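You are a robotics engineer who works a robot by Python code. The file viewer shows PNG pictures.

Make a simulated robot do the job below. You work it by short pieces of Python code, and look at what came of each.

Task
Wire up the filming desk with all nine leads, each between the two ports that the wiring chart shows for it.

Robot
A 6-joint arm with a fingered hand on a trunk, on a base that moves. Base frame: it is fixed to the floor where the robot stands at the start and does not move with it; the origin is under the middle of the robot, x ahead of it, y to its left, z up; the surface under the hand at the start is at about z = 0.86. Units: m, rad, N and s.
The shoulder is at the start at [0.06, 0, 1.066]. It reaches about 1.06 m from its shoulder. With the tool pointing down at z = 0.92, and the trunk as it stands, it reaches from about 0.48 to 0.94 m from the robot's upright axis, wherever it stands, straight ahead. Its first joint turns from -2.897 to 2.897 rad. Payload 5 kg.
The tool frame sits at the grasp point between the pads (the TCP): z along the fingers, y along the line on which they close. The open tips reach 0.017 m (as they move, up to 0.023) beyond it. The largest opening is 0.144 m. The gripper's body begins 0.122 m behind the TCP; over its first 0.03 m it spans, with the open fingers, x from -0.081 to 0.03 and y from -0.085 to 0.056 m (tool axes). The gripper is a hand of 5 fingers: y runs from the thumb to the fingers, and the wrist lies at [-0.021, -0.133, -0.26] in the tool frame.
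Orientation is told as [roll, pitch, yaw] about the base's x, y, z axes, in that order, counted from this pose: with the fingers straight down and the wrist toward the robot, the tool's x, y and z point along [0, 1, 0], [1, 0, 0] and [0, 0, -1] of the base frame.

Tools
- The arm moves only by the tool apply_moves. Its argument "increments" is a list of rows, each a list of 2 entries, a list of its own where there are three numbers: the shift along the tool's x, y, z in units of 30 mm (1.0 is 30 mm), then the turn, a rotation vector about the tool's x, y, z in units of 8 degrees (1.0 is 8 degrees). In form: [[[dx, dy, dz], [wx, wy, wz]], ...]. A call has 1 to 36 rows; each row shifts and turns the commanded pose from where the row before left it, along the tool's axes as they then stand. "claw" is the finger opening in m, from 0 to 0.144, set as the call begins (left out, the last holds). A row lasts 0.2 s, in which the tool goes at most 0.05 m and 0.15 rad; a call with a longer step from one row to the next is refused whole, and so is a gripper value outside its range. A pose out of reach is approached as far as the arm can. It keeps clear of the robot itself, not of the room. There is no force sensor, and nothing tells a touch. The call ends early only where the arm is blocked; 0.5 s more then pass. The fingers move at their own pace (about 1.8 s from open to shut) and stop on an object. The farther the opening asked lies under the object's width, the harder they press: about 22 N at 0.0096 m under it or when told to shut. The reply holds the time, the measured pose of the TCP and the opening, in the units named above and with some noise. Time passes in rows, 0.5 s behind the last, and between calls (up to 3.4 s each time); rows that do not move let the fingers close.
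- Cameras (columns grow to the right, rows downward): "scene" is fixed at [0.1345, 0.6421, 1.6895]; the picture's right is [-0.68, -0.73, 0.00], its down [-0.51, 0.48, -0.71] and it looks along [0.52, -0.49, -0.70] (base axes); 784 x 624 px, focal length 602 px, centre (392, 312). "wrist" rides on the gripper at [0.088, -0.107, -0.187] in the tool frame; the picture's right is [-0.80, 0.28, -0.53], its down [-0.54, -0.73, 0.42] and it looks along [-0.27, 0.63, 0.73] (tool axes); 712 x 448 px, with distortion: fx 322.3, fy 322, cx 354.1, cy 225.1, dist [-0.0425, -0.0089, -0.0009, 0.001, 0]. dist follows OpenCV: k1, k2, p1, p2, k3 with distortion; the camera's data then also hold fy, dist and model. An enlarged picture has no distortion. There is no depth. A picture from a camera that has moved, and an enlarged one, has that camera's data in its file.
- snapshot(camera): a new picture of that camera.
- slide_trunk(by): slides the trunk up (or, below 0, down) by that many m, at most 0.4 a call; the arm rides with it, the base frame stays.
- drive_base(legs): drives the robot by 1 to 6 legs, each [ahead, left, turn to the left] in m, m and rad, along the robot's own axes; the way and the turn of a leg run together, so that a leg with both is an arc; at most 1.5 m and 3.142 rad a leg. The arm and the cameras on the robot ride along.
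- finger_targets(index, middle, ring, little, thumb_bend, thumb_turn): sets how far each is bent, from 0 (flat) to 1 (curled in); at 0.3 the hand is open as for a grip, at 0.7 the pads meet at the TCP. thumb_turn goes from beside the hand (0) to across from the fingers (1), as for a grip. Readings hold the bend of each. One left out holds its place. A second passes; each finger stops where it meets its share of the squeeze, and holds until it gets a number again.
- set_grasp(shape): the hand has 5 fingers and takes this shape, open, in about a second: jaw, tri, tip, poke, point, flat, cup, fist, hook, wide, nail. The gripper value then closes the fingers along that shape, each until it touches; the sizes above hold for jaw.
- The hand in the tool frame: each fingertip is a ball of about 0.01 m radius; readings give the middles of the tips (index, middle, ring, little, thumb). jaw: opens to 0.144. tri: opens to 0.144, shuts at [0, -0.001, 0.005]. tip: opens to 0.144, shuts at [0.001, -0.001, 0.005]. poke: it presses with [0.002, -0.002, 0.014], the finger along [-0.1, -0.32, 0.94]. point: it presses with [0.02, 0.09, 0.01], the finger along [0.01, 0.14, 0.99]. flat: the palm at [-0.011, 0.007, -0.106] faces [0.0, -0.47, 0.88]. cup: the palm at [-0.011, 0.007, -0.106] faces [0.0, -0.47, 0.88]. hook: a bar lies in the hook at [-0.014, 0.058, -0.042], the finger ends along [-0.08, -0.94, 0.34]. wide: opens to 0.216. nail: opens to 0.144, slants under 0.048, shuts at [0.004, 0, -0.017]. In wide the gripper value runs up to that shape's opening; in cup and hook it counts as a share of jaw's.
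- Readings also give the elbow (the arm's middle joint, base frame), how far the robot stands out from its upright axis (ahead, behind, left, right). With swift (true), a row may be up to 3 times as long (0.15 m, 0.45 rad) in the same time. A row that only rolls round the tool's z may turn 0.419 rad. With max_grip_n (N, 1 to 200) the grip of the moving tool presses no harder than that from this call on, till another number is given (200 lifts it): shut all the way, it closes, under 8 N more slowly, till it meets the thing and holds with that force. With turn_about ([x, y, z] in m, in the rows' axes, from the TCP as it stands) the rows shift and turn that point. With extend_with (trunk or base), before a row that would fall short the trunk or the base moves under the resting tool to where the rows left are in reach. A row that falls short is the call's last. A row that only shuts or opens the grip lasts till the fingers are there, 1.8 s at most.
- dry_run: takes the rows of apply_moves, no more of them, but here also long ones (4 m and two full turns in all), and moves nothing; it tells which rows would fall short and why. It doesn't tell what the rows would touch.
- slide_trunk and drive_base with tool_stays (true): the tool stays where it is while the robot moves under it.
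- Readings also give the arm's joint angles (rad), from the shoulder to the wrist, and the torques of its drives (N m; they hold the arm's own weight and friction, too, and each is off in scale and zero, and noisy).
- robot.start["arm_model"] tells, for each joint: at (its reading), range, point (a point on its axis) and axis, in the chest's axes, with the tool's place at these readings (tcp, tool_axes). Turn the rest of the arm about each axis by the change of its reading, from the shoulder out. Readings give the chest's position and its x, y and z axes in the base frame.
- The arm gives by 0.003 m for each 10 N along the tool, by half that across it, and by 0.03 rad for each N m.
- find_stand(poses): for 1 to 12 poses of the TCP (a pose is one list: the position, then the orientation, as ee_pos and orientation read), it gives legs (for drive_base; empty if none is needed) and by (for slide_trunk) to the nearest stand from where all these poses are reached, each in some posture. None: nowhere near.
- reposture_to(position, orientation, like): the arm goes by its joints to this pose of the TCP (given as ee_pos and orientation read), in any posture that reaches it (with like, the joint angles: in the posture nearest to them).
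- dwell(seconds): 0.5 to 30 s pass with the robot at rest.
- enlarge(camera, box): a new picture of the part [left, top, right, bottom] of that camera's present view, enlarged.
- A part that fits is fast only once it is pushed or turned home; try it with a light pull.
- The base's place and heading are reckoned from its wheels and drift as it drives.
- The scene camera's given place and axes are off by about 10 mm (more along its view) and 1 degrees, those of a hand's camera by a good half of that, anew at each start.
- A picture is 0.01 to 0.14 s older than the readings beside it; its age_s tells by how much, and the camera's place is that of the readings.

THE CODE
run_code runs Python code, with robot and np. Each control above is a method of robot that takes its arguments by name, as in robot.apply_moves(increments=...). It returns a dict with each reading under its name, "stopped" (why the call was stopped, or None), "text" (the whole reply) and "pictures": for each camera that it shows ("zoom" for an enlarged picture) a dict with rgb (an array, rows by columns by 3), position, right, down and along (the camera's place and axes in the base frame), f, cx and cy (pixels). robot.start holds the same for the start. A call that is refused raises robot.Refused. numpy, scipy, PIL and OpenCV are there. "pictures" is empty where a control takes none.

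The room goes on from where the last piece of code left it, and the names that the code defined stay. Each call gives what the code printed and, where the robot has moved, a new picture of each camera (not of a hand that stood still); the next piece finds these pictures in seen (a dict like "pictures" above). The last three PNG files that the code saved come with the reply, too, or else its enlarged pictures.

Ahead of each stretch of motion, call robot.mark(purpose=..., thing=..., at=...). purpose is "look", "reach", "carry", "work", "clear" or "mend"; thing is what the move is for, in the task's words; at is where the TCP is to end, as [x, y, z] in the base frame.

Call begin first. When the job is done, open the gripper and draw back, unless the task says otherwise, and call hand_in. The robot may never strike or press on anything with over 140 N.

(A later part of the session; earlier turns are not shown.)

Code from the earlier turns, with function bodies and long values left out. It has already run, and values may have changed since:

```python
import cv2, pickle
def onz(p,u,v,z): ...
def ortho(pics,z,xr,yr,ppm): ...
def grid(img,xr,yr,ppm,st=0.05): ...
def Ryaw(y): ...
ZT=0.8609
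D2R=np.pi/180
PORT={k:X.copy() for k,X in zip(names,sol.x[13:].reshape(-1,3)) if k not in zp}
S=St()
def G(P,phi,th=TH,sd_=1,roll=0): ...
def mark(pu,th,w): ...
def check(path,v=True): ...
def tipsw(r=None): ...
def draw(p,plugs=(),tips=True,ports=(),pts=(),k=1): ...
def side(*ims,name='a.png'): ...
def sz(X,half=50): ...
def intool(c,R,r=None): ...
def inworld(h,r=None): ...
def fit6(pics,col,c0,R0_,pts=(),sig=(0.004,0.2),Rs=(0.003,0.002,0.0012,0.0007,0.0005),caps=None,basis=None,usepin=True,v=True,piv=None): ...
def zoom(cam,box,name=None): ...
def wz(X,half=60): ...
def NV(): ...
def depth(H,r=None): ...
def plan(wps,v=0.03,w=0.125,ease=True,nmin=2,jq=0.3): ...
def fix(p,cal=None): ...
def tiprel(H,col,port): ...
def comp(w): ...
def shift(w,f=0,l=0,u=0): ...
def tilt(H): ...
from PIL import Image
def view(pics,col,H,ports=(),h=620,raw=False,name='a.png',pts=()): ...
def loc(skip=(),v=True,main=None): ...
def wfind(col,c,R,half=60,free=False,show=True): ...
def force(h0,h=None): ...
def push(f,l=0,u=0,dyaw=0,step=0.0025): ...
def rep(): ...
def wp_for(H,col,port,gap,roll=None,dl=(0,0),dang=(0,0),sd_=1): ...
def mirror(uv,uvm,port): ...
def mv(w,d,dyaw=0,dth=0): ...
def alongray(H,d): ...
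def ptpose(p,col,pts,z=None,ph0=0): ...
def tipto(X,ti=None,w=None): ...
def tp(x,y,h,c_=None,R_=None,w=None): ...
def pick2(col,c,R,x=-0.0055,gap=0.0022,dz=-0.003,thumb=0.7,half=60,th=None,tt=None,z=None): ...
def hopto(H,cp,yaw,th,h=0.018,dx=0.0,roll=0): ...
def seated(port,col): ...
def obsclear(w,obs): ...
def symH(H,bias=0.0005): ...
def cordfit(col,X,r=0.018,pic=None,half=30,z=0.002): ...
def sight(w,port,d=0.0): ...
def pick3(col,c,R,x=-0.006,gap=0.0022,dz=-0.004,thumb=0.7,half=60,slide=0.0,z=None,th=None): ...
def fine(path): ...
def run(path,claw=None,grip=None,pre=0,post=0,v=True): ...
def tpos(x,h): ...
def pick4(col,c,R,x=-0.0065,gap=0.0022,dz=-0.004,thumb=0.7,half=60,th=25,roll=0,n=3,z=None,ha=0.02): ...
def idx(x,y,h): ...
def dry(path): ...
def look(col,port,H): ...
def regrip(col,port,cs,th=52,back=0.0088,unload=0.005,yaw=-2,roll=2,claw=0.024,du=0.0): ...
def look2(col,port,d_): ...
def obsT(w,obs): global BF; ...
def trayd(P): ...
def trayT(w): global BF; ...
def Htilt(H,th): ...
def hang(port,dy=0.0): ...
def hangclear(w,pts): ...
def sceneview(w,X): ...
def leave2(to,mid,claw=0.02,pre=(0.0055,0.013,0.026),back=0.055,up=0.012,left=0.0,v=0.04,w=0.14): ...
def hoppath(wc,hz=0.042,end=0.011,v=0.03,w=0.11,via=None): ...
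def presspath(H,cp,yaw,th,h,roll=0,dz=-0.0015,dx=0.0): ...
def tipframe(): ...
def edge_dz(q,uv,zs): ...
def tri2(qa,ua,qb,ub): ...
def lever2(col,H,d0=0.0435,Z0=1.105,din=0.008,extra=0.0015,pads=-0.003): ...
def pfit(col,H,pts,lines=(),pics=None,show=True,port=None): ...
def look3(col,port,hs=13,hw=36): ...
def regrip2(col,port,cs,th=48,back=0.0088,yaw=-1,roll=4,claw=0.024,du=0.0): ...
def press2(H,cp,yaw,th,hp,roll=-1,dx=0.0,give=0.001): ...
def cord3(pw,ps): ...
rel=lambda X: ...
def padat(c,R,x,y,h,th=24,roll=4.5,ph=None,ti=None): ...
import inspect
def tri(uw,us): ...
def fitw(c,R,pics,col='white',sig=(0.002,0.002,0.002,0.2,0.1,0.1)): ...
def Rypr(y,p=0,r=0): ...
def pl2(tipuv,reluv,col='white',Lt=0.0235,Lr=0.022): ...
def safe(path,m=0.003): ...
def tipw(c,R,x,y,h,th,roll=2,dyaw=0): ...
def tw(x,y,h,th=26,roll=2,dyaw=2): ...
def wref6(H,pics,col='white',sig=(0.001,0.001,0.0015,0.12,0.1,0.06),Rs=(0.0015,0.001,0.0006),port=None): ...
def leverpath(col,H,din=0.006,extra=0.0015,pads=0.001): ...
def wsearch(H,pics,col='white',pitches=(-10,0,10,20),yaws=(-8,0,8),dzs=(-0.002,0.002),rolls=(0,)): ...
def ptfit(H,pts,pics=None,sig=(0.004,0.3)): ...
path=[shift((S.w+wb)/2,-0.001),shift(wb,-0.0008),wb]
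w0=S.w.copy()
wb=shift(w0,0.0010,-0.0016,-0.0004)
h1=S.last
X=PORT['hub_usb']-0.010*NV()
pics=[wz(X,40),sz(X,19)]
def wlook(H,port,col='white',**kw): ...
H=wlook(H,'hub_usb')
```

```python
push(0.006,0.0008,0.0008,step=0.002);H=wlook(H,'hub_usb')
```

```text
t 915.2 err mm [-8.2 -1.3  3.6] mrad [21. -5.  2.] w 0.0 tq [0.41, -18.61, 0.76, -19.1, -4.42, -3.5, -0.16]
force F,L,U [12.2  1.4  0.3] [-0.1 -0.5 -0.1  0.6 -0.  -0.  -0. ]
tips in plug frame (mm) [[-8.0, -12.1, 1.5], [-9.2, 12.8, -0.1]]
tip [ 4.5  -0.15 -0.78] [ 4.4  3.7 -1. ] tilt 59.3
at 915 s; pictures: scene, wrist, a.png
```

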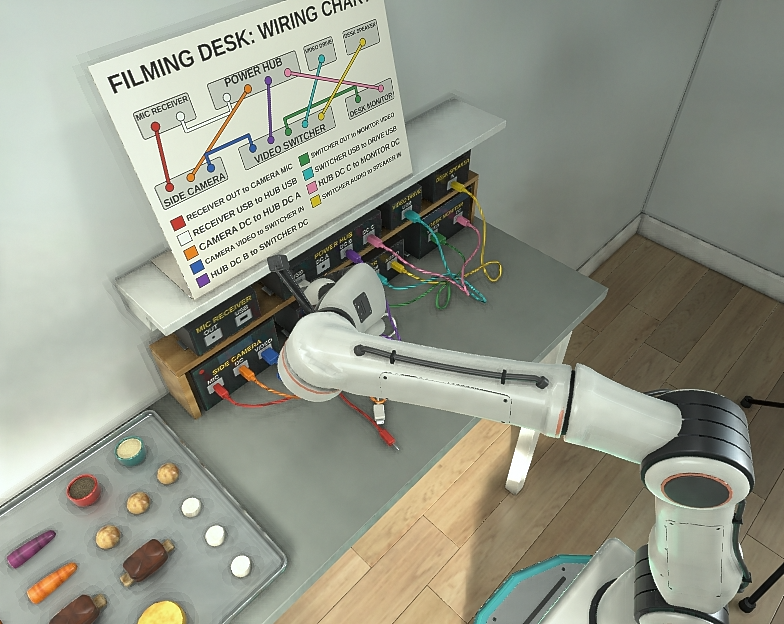

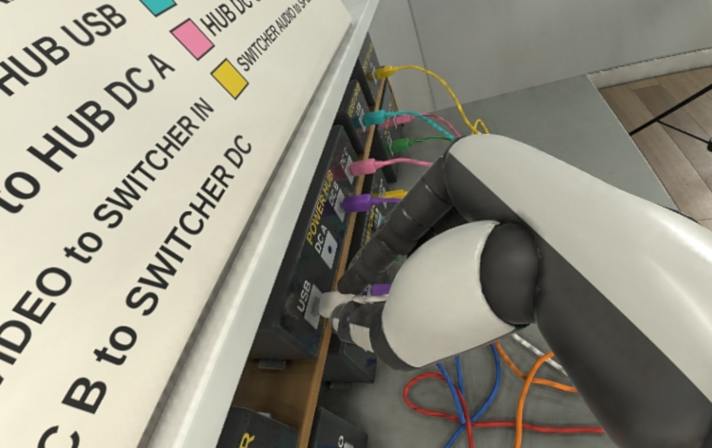

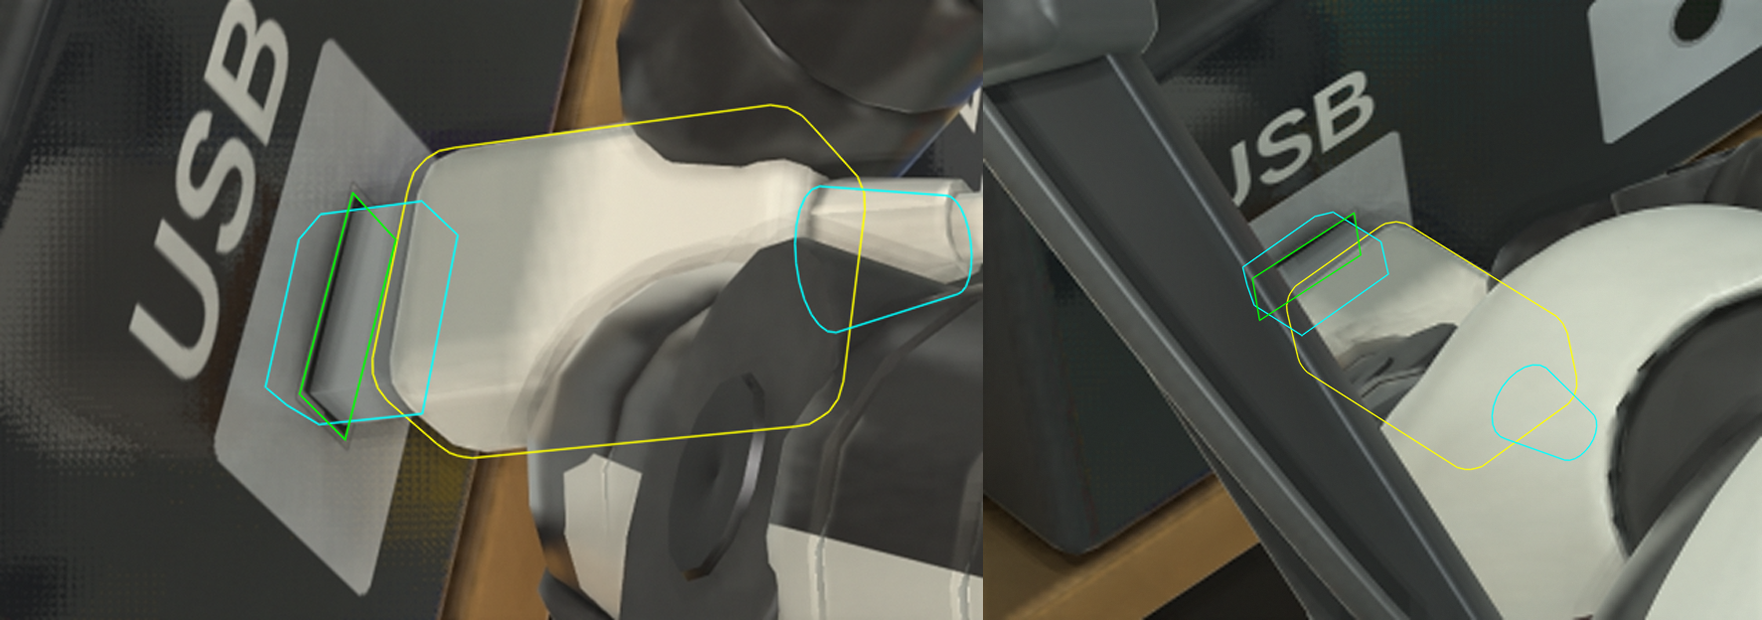

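```python
push(0.004,0.0006,-0.0022,step=0.002);H=wlook(H,'hub_usb')
```

```text
t 916.2 err mm [-7.  -0.4  3.9] mrad [19. -6.  3.] w 0.0005 tq [-0.21, -18.17, 0.77, -19.3, -4.12, -3.42, -0.18]
force F,L,U [11.4  2.4 -0.1] [ 0.  -0.2 -0.1  0.2 -0.  -0.  -0. ]
tips in plug frame (mm) [[-7.4, -11.8, 1.2], [-8.8, 11.9, 1.0]]
tip [ 8.33 -1.24 -2.4 ] [ 2.6  3.2 -1.4] tilt 58.9
at 916 s; pictures: scene, wrist, a.png
```

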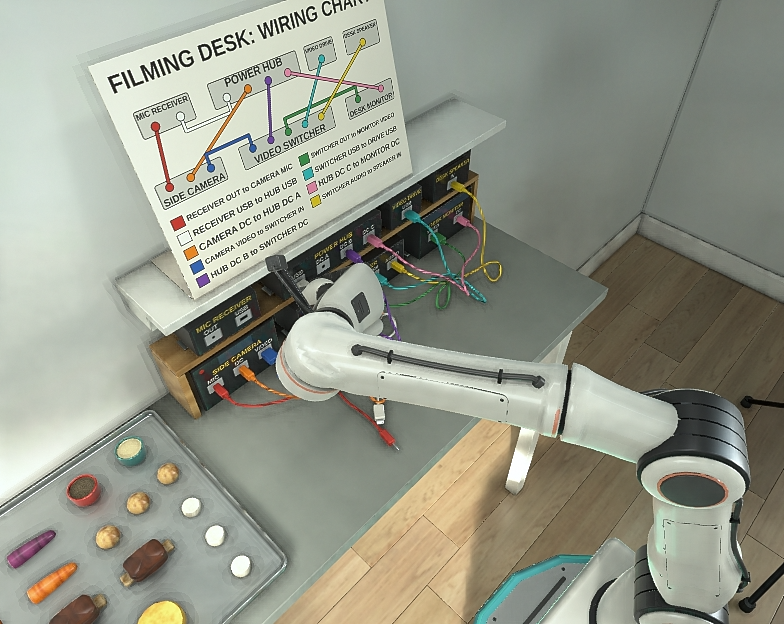

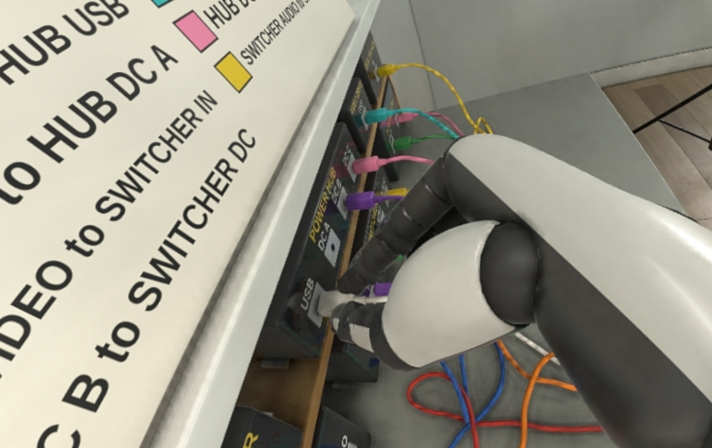

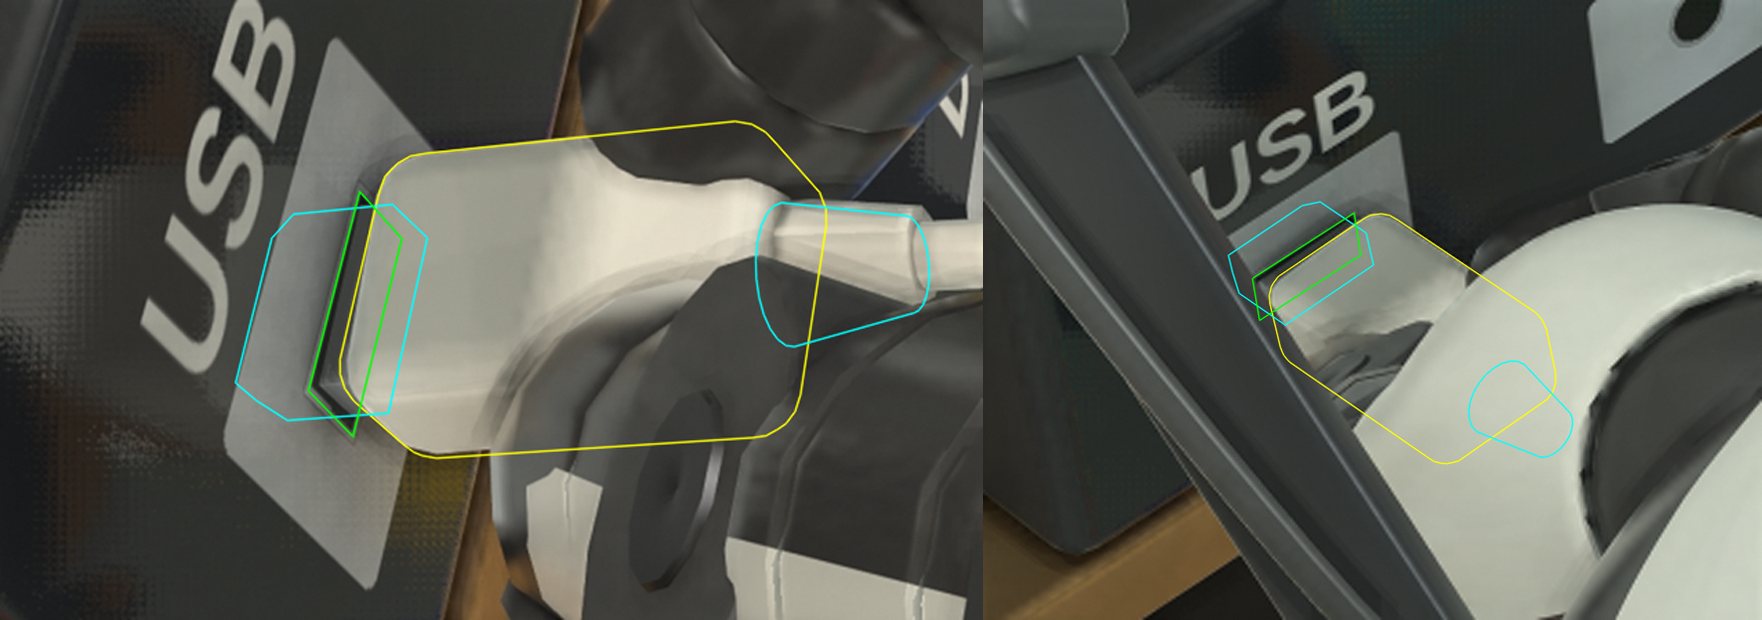

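```python
push(0.0055,0.0005,0.0,step=0.002);Hs=look('white','hub_usb',H);side(*[cv2.resize(p['rgb'],None,fx=620/p['rgb'].shape[0],fy=620/p['rgb'].shape[0]) for p in S.pics],name='b.png') if 'name' in inspect.signature(side).parameters else None
```

```text
t 917.1 err mm [-10.4  -1.1   4.1] mrad [22. -5.  2.] w 0.0006 tq [0.52, -17.61, 0.97, -20.1, -4.78, -4.24, 0.01]
force F,L,U [16.5  1.7  0.7] [-0.2 -0.1  0.1  0.3 -0.  -0.   0. ]
in by 9.5 of 9.5 L,U [ 0.14 -0.07] yaw 0.3 pitch 0.3 roll -0.1 score 0.42 lag [-10.   -1.5   4.7]
tips in plug frame (mm) [[-5.8, -11.9, 1.0], [-7.2, 11.8, 0.4]]
at 917 s; pictures: scene, wrist, a.png, b.png
```

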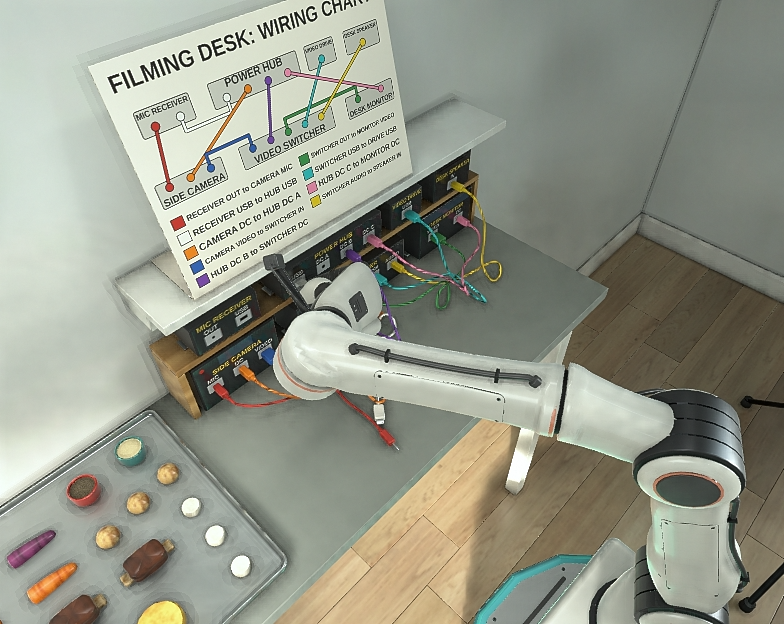

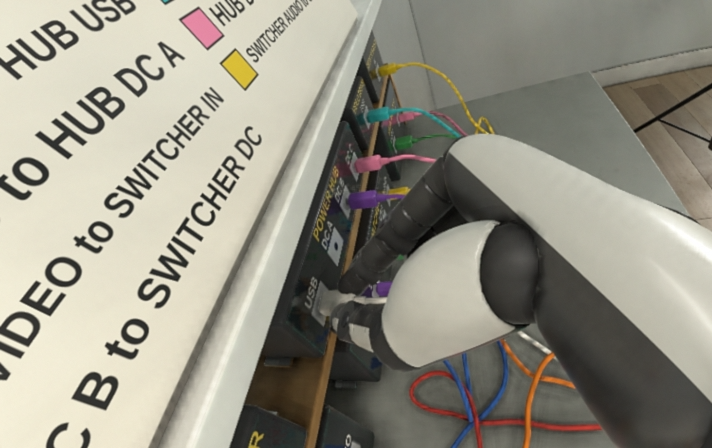

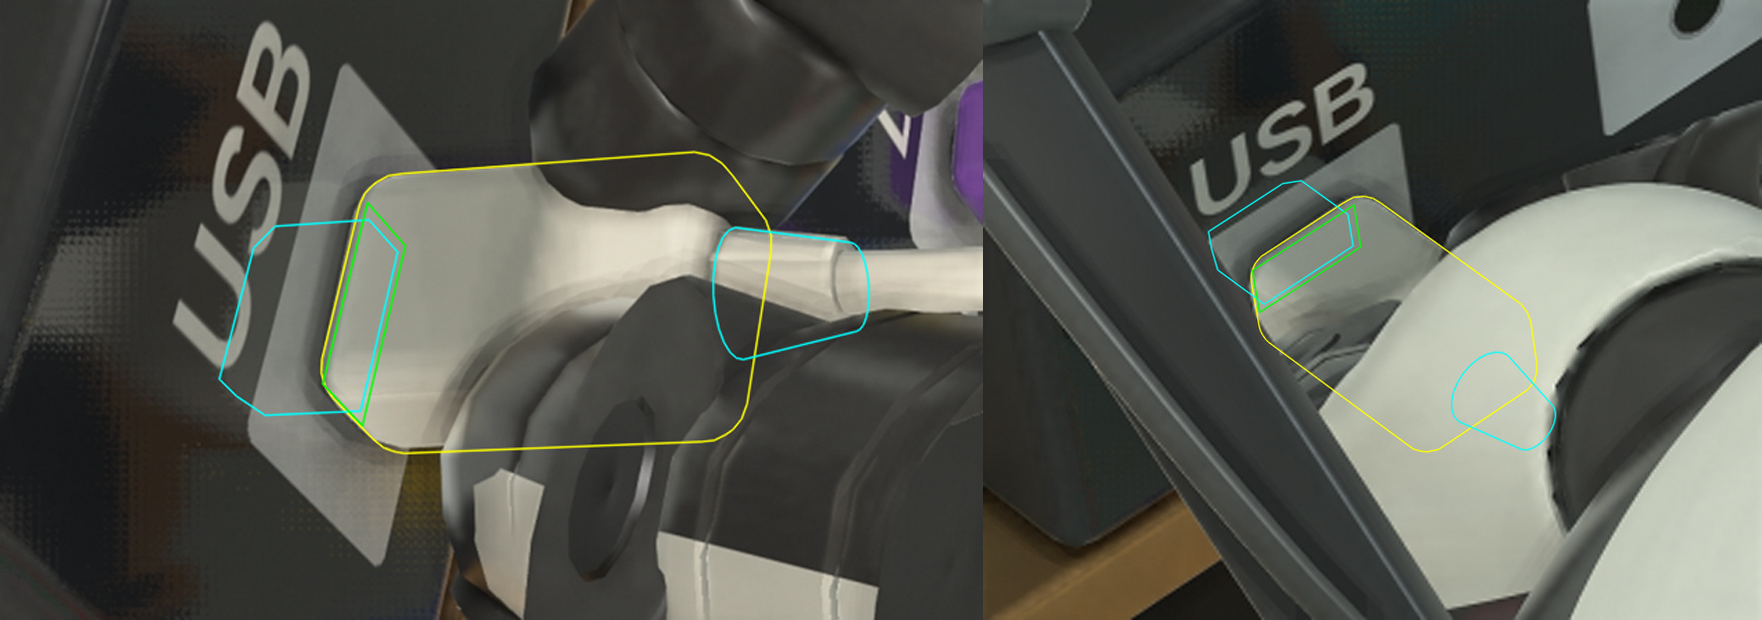

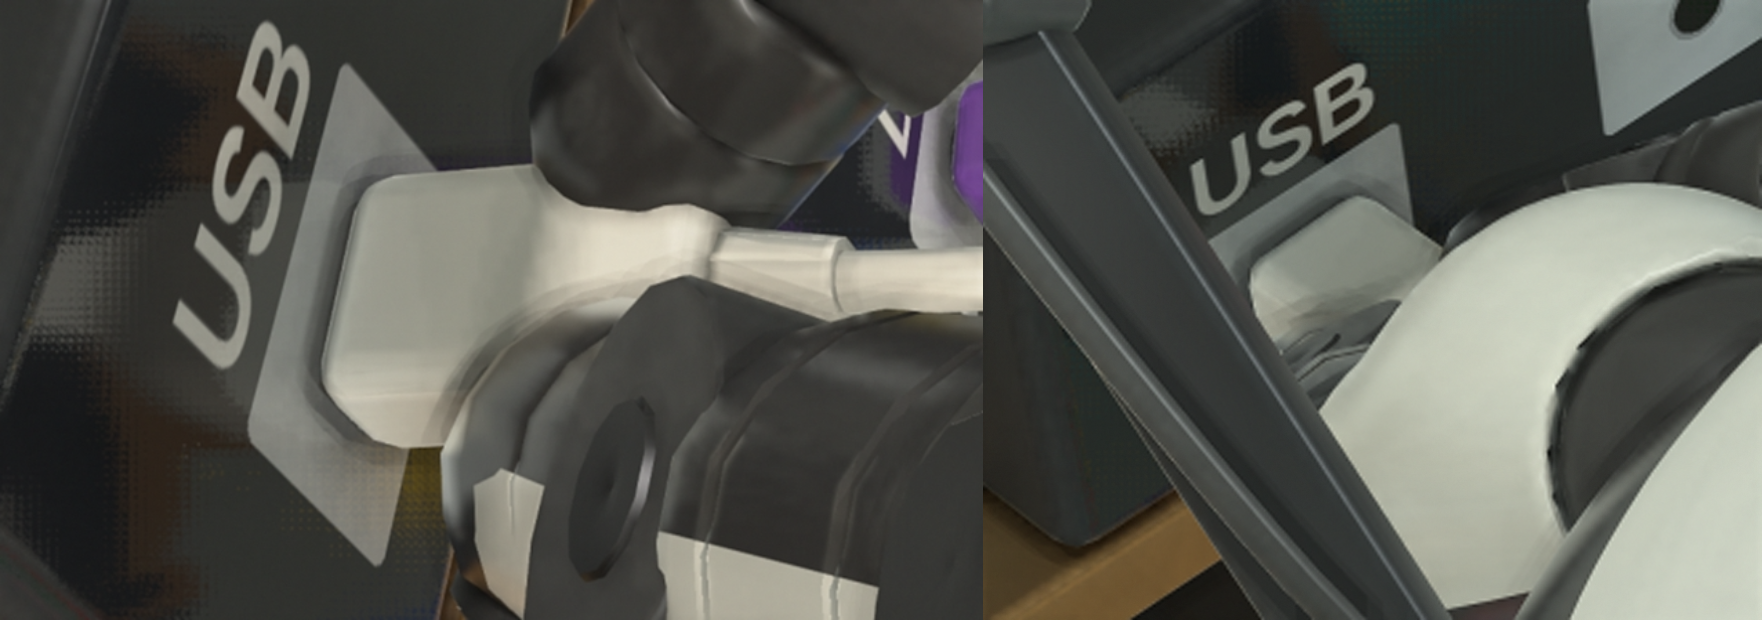

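```python
push(-0.0125,0,0.001,step=0.004);Hs=look('white','hub_usb',H)
```

```text
t 918.2 err mm [ 0.7 -0.3  2.1] mrad [15. -7.  7.] w 0.0006 tq [-0.85, -23.19, 0.85, -16.76, -2.85, -0.16, -0.48]
force F,L,U [-8.1  1.1  0.4] [ 0.3 -1.2  0.   0.7  0.1 -0.1  0. ]
in by 1.7 of 9.5 L,U [0.04 0.  ] yaw -0.1 pitch 0.2 roll -0.1 score 0.40 lag [ 1.3 -1.2  2.7]
tips in plug frame (mm) [[1.5, -12.8, 1.2], [-0.8, 11.9, -0.6]]
at 918 s; pictures: scene, wrist, a.png
```

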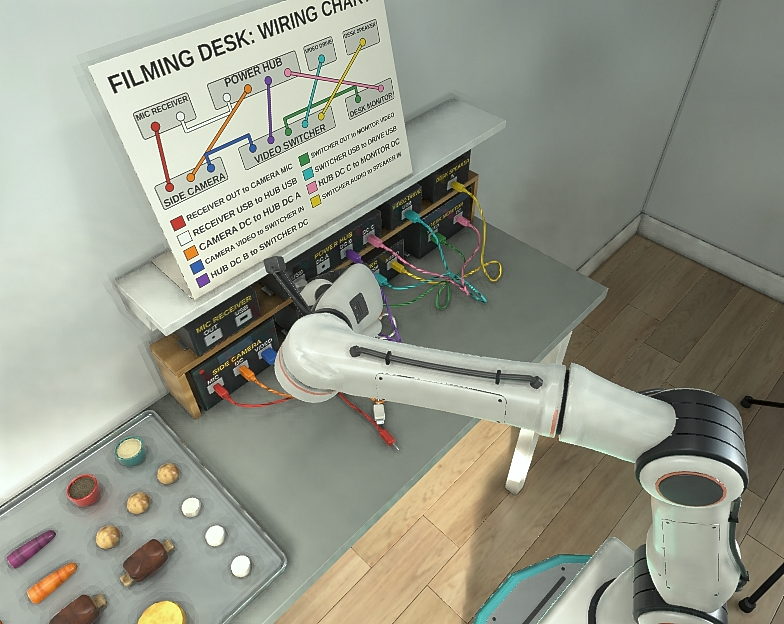

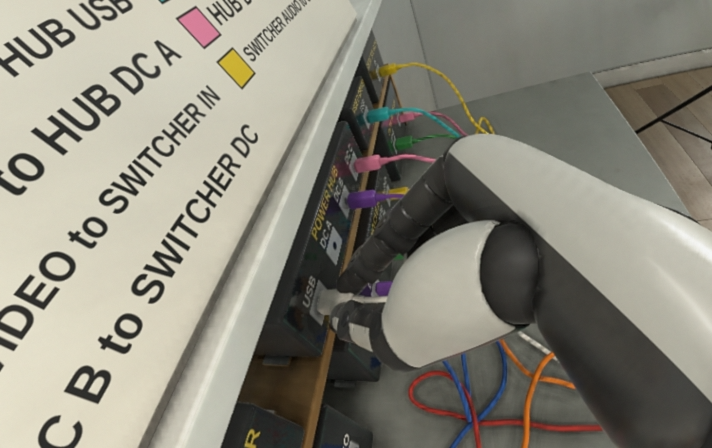

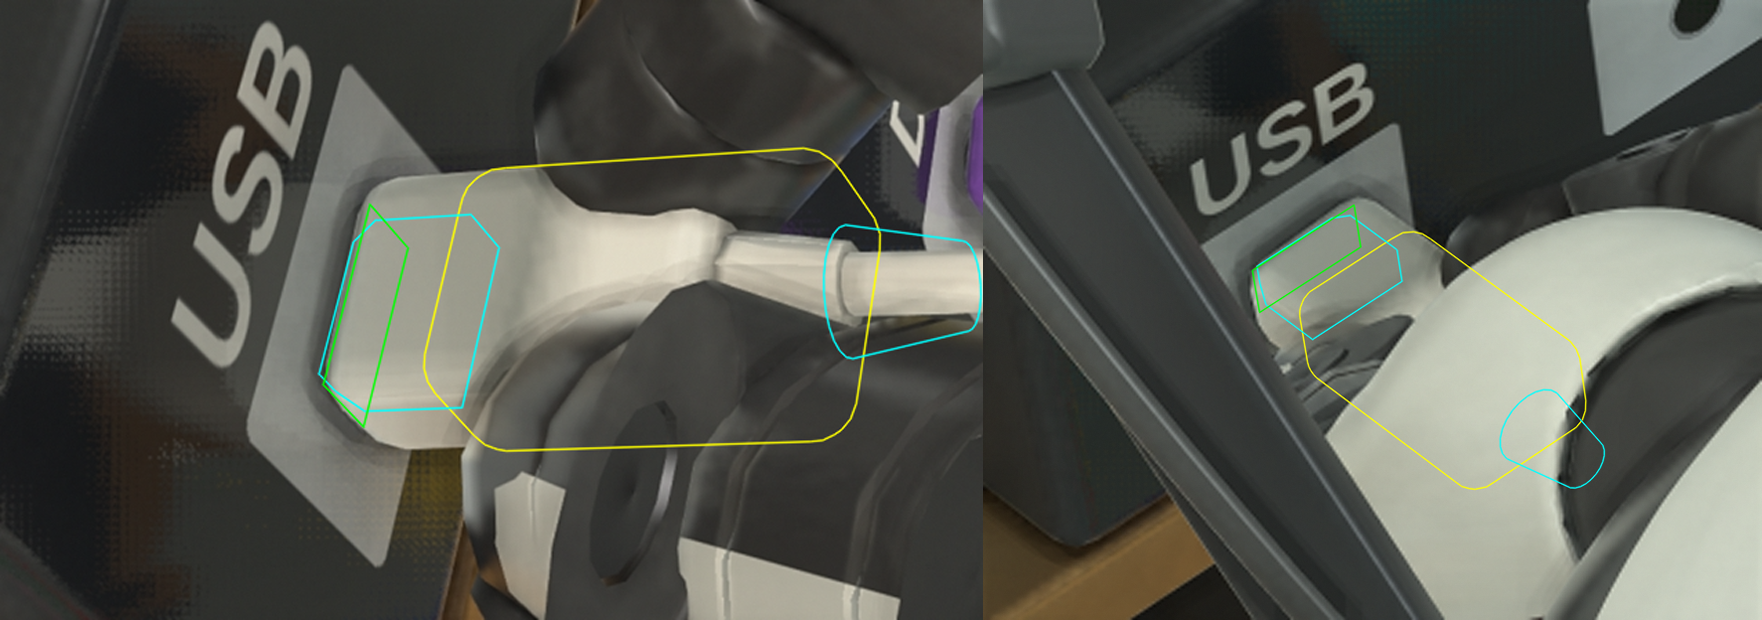

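```python
print(S.last['t'],S.w,force(h1)[0])
Hs=look2('white','hub_usb',0.0095)
p=zoom('scene',[330,280,470,440],'c.png')
```

```text
918.2 [ 0.7271  0.2661  1.0044  2.5027 55.2651  1.     -1.2552] [-8.1  1.1  0.4]
tips in plug frame (mm) [[-6.3, -12.8, 1.3], [-8.5, 12.0, -0.5]]
at 918 s; pictures: a.png, b.png, c.png
```

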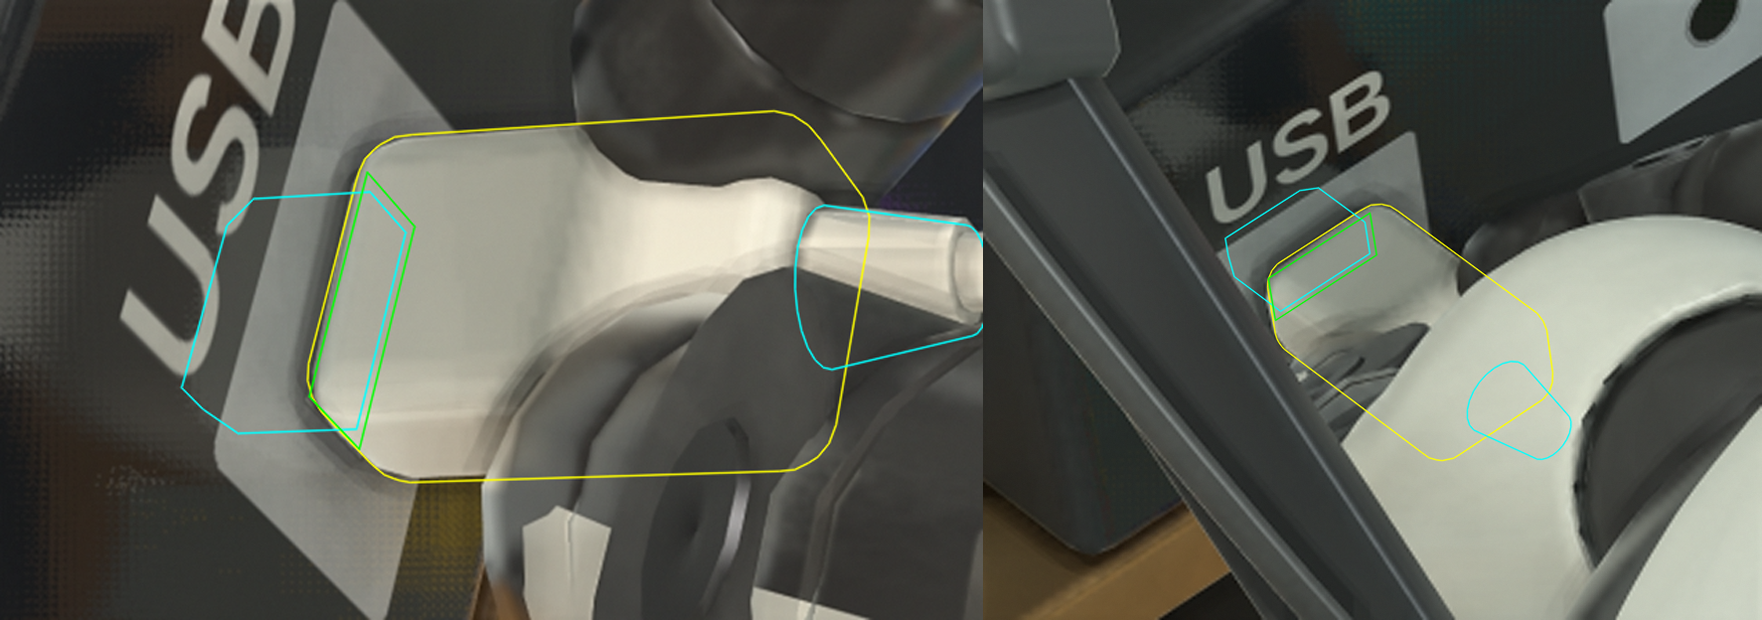

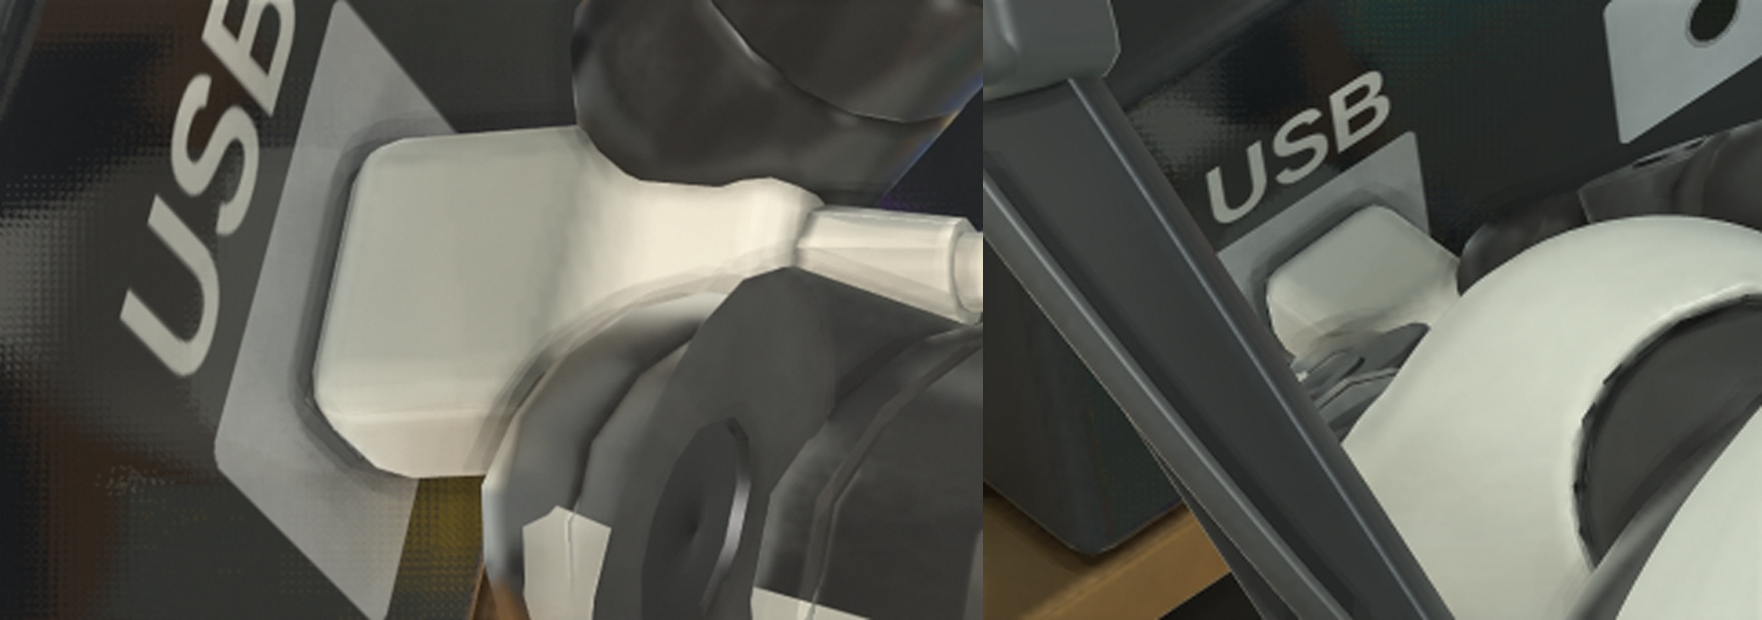

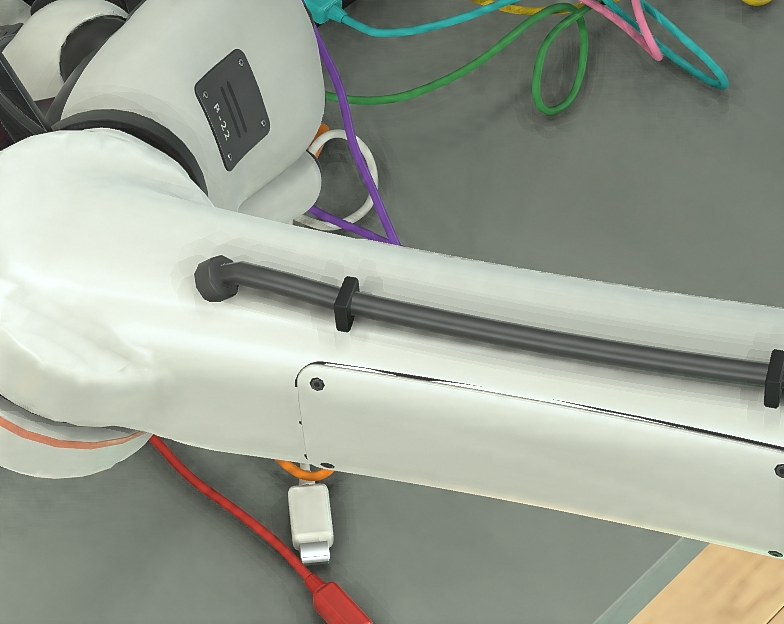

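```python
push(0.0045,0,0,step=0.0025)
to=G([0.600,0.205,0.985],-30,28,1,8)
path=leave2(to,[G([0.635,0.245,1.025],-8,42,1,2)],pre=(0.0,0.004,0.016),back=0.045,up=0.010);safe(path);ok=dry(path);assert ok
mark('clear','white lead',path[4]);run(path[:5],claw=0.025,grip=10,v=False)
S.thing='orange lead';mark('reach',S.thing,to);r=run(path[5:]);print(r['stopped'])
X=np.array([0.65,0.16,ZT+0.006]);Image.fromarray(wz(X,130)['rgb']).save('a.png')
```

```text
t 918.9 err mm [-3.5 -1.   1.8] mrad [17. -8.  4.] w 0.0006 tq [-0.5, -20.76, 0.67, -17.92, -3.23, -1.23, -0.42]
force F,L,U [-1.1  1.4 -0.1] [ 0.2 -0.4 -0.2  0.1  0.  -0.  -0. ]
rows 12 clear rack/shelf/chart/table [0.005 0.037 0.054 0.122] [(0, 1), (0, 6), (0, 7), (0, 13)] lim 0.24 q6 1.59 dq 0.18 err 0.0000 [-0.43  0.29  1.12 -1.73  2.62  1.58]
dry: every row is in reach
t 922.4 err mm [-0.9  0.4  1.3] mrad [10. -4. 11.] w 0.0254 tq [0.25, -21.4, 0.71, -15.53, -2.3, -1.34, -0.28]
None
at 922 s; pictures: scene, wrist, a.png
```

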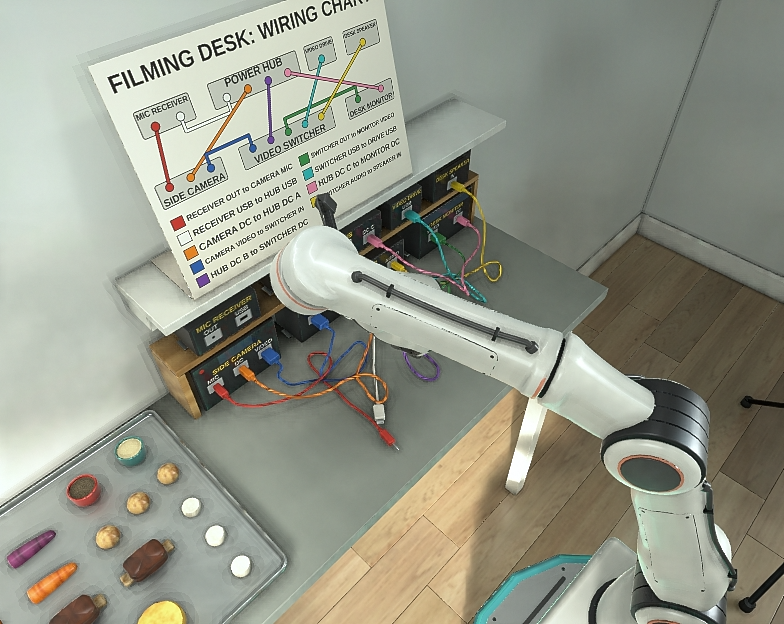

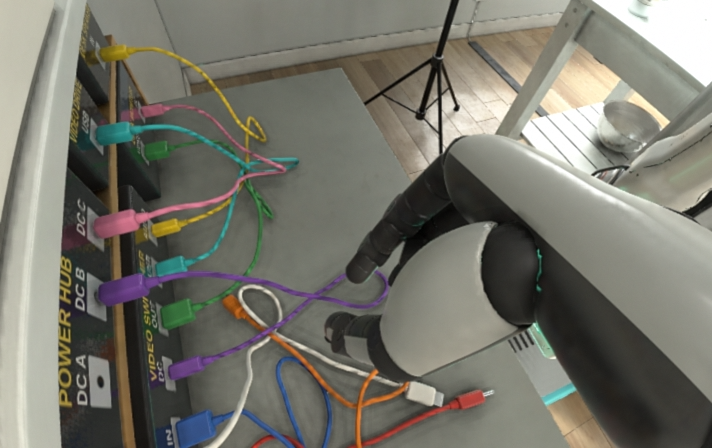

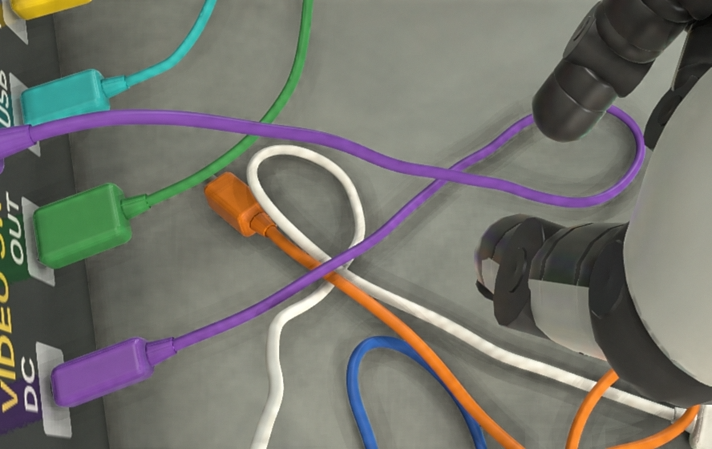

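```python
pw=wz(X,130);q=fix(pw);k=pw['rgb'].shape[1]/712
A=onz(q,232*k,204*k,ZT+0.0066);B=onz(q,270*k,231*k,ZT+0.0066);ph=np.arctan2(*(A-B)[1::-1])/D2R;print(A,ph)
cO1,RO1=wfind('orange',A,Ryaw(ph*D2R),half=45,free=True,show=False)
xr,yr=(0.47,0.76),(0.04,0.34);pz=[zoom('wrist',[150,230,520,448]),pw]
grid(ortho(pz,ZT+0.004,xr,yr,3200),xr,yr,3200).save('a.png');Image.fromarray(draw(wz(cO1,60),[('orange',cO1,RO1)],tips=False)).save('b.png')
```

```text
[0.6993 0.1383 0.8678] -51.58288576858019
fit d [ 0.1 -0.3 -0.3] [5.8 2.4 0.6] +- [1.2 0.4 1.7] [2.5 1.9 0.9] n [99, 20] rms 0.1
orange [0.6975 0.1385 0.8669] h 5.7 [-56.7  12.1  17.2]
tips in plug frame [[-122.6, -40.3, 109.5], [-140.6, 1.9, 99.9]]
at 922 s; pictures: a.png, b.png
```

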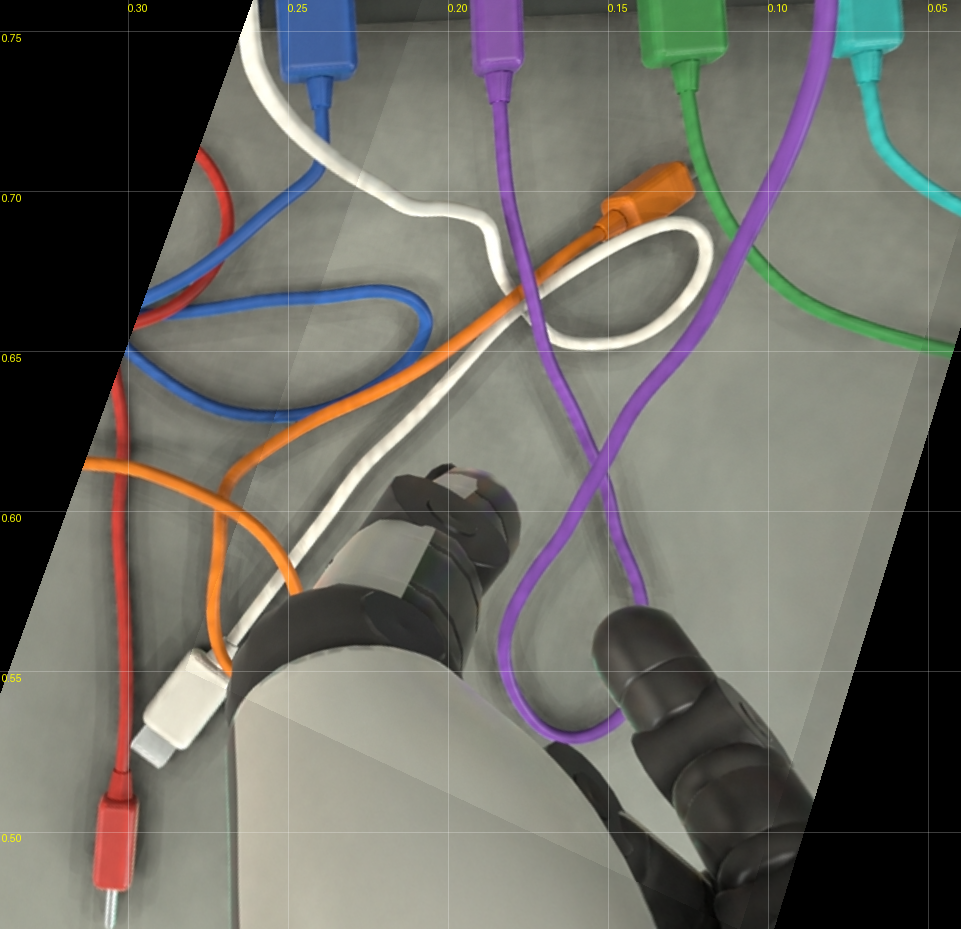

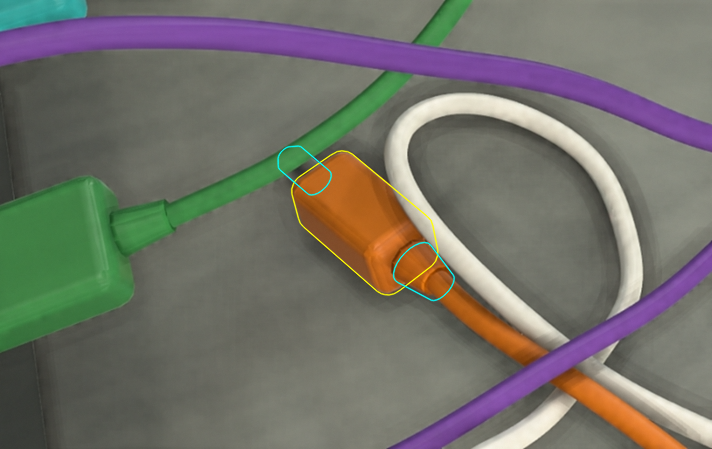

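```python
X=np.array([0.635,0.225,ZT+0.008]);view([wz(X,80),sz(X,45)],'orange',intool(cO1,RO1),raw=True)
```

```text
at 922 s; pictures: a.png
```

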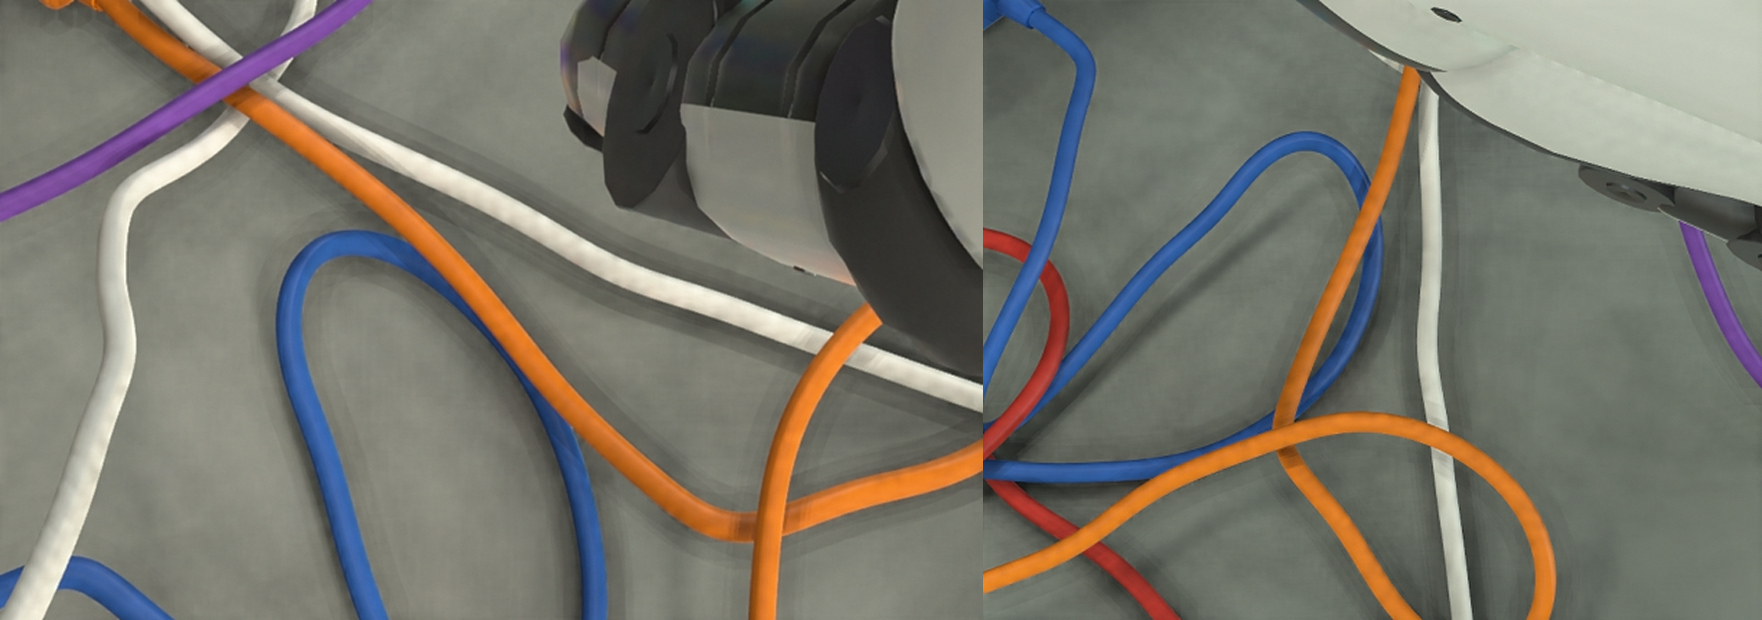

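```python
def show3(n,P): print(n,[(round(p[0],3),round(p[1],3),round(1000*(p[2]-ZT))) for p in P.tolist()])
Po=cord3([(270,117),(330,160),(400,215),(470,297),(540,378),(610,451),(690,515),(740,527)],[(1412,70),(1398,135),(1375,205),(1340,275),(1305,355),(1286,410),(1285,445),(1300,478),(1350,545)]);show3('orange',Po)
Pw_=cord3([(320,117),(400,160),(500,207),(600,262),(700,300),(800,338),(900,375)],[(1429,90),(1433,220),(1425,330),(1440,440),(1448,530),(1462,615)]);show3('white',Pw_)
Pb=cord3([(290,310),(320,250),(380,245),(430,275),(545,410),(580,470),(594,560)],[(1200,225),(1265,155),(1310,140),(1355,175),(1375,250),(1355,330),(1310,395),(1240,440),(1160,467),(1060,472)]);show3('blue',Pb)
for a,b in[((770,527),(1284,440))]: print(tri(a,b))
show3('orange top',cord3([(765,600),(772,500),(790,430),(830,365),(870,322)],[(1060,548),(1160,490),(1250,445),(1350,422),(1440,435),(1510,485),(1545,560)]))
```

```text
orange [(0.662, 0.189, 26), (0.655, 0.198, 26), (0.646, 0.21, 27), (0.639, 0.225, 24), (0.631, 0.24, 22), (0.624, 0.253, 20), (0.615, 0.266, 18), (0.609, 0.27, 28)]
white [(0.655, 0.19, 21), (0.644, 0.199, 11), (0.63, 0.212, 15), (0.617, 0.225, 8), (0.602, 0.236, 0), (0.588, 0.247, 0), (0.573, 0.258, 0)]
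blue [(0.665, 0.219, 27), (0.66, 0.21, 20), (0.651, 0.209, 1), (0.644, 0.217, 3), (0.632, 0.249, 78), (0.629, 0.254, 5), (0.631, 0.267, 74)]
(array([0.6052, 0.2715, 0.8959]), np.float64(0.3161221229571066))
orange top [(0.609, 0.28, 35), (0.604, 0.268, 35), (0.598, 0.261, 37), (0.589, 0.254, 37), (0.581, 0.251, 38)]
at 922 s; pictures: none, as the robot has not moved
```

```python
tipframe();Pc=np.array([0.643,0.216,ZT+0.0255])
for ph in(-55,-45,-35):
  for th,ro in((18,4),(22,12),(28,12)):
    print(ph,th,ro,end=' ');check([G(Pc,ph,th,1,ro)])
```

```text
-55 18 4 rows 1 clear rack/shelf/chart/table [ 0.02  -0.018 -0.016  0.034] [(0, 58), (0, 18), (0, 18), (0, 2)] lim -0.32 q6 3.19 dq 0.61 err 0.0834 [-0.34  0.76  0.62 -2.08  3.19  1.23]
-55 22 12 rows 1 clear rack/shelf/chart/table [ 0.048 -0.01  -0.012  0.029] [(0, 63), (0, 62), (0, 18), (0, 2)] lim -0.04 q6 2.91 dq 0.33 err 0.0000 [-0.35  0.6   0.88 -1.79  2.91  1.62]
-55 28 12 rows 1 clear rack/shelf/chart/table [ 0.045 -0.006  0.001  0.028] [(0, 65), (0, 64), (0, 18), (0, 2)] lim 0.10 q6 2.76 dq 0.31 err 0.0000 [-0.39  0.57  0.95 -1.72  2.76  1.84]
-45 18 4 rows 1 clear rack/shelf/chart/table [ 0.03  -0.018 -0.016  0.034] [(0, 18), (0, 18), (0, 18), (0, 2)] lim -0.26 q6 3.12 dq 0.54 err 0.0258 [-0.36  0.65  0.82 -2.11  3.12  1.13]
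-45 22 12 rows 1 clear rack/shelf/chart/table [ 0.057 -0.005 -0.005  0.029] [(0, 18), (0, 18), (0, 18), (0, 2)] lim 0.31 q6 2.55 dq 0.23 err 0.0000 [-0.37  0.5   1.03 -1.52  2.55  1.8 ]
-45 28 12 rows 1 clear rack/shelf/chart/table [0.067 0.003 0.01  0.028] [(0, 18), (0, 18), (0, 18), (0, 2)] lim 0.41 q6 2.45 dq 0.37 err 0.0000 [-0.4   0.47  1.11 -1.5   2.45  1.98]
-35 18 4 rows 1 clear rack/shelf/chart/table [ 0.033 -0.018 -0.016  0.034] [(0, 18), (0, 18), (0, 18), (0, 2)] lim 0.20 q6 2.66 dq 0.28 err 0.0000 [-0.38  0.54  0.99 -1.71  2.66  1.47]
-35 22 12 rows 1 clear rack/shelf/chart/table [ 0.062 -0.002  0.003  0.029] [(0, 18), (0, 18), (0, 18), (0, 2)] lim 0.54 q6 2.32 dq 0.30 err 0.0000 [-0.37  0.41  1.17 -1.39  2.32  1.84]
-35 28 12 rows 1 clear rack/shelf/chart/table [0.075 0.012 0.021 0.028] [(0, 18), (0, 18), (0, 18), (0, 2)] lim 0.64 q6 2.23 dq 0.40 err 0.0000 [-0.41  0.37  1.25 -1.39  2.23  2.01]
at 922 s; pictures: none, as the robot has not moved
```

```python
Pc=np.array([0.641,0.220,ZT+0.0245]);wp=G(Pc-np.array([-0.002,0,0.002]),-36,32,1,11)
path=plan([mv(wp,[-14,2,42]),mv(wp,[-2,0,14]),wp],v=0.03);safe(path,0.005);assert dry(path)
mark('reach','orange lead',wp);S.h0=S.last;r=run(path,claw=0.018,grip=10);rep();print(tipsw()[[0,4]].mean(0)-Pc)
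pics=[wz(Pc,75),sz(Pc,40)];S.pics=pics;view(pics,'orange',intool(cO1,RO1),pts=list(Po[1:6]))
```

```text
rows 6 clear rack/shelf/chart/table [0.078 0.018 0.028 0.025] [(5, 18), (5, 18), (5, 18), (5, 2)] lim 0.30 q6 2.22 dq 0.16 err 0.0000 [-0.44  0.38  1.27 -1.43  2.22  2.1 ]
dry: every row is in reach
t 924.1 err mm [-1.7  0.6  1.8] mrad [12. -6.  3.] w 0.0173 tq [-0.02, -24.14, 1.02, -15.34, -2.3, -0.62, -0.33]
924.1 [0.0006, 0.0186, 0.0064] [0.0003, -0.0203, 0.0038] [0.64, 0.93, 0.95, 0.96, 0.65, 1.0] F [-4.4  0.2  2.9] h [19.2 27.9] dist 39.0 0.0173
[-0.0005  0.001  -0.001 ]
at 924 s; pictures: scene, wrist, a.png
```

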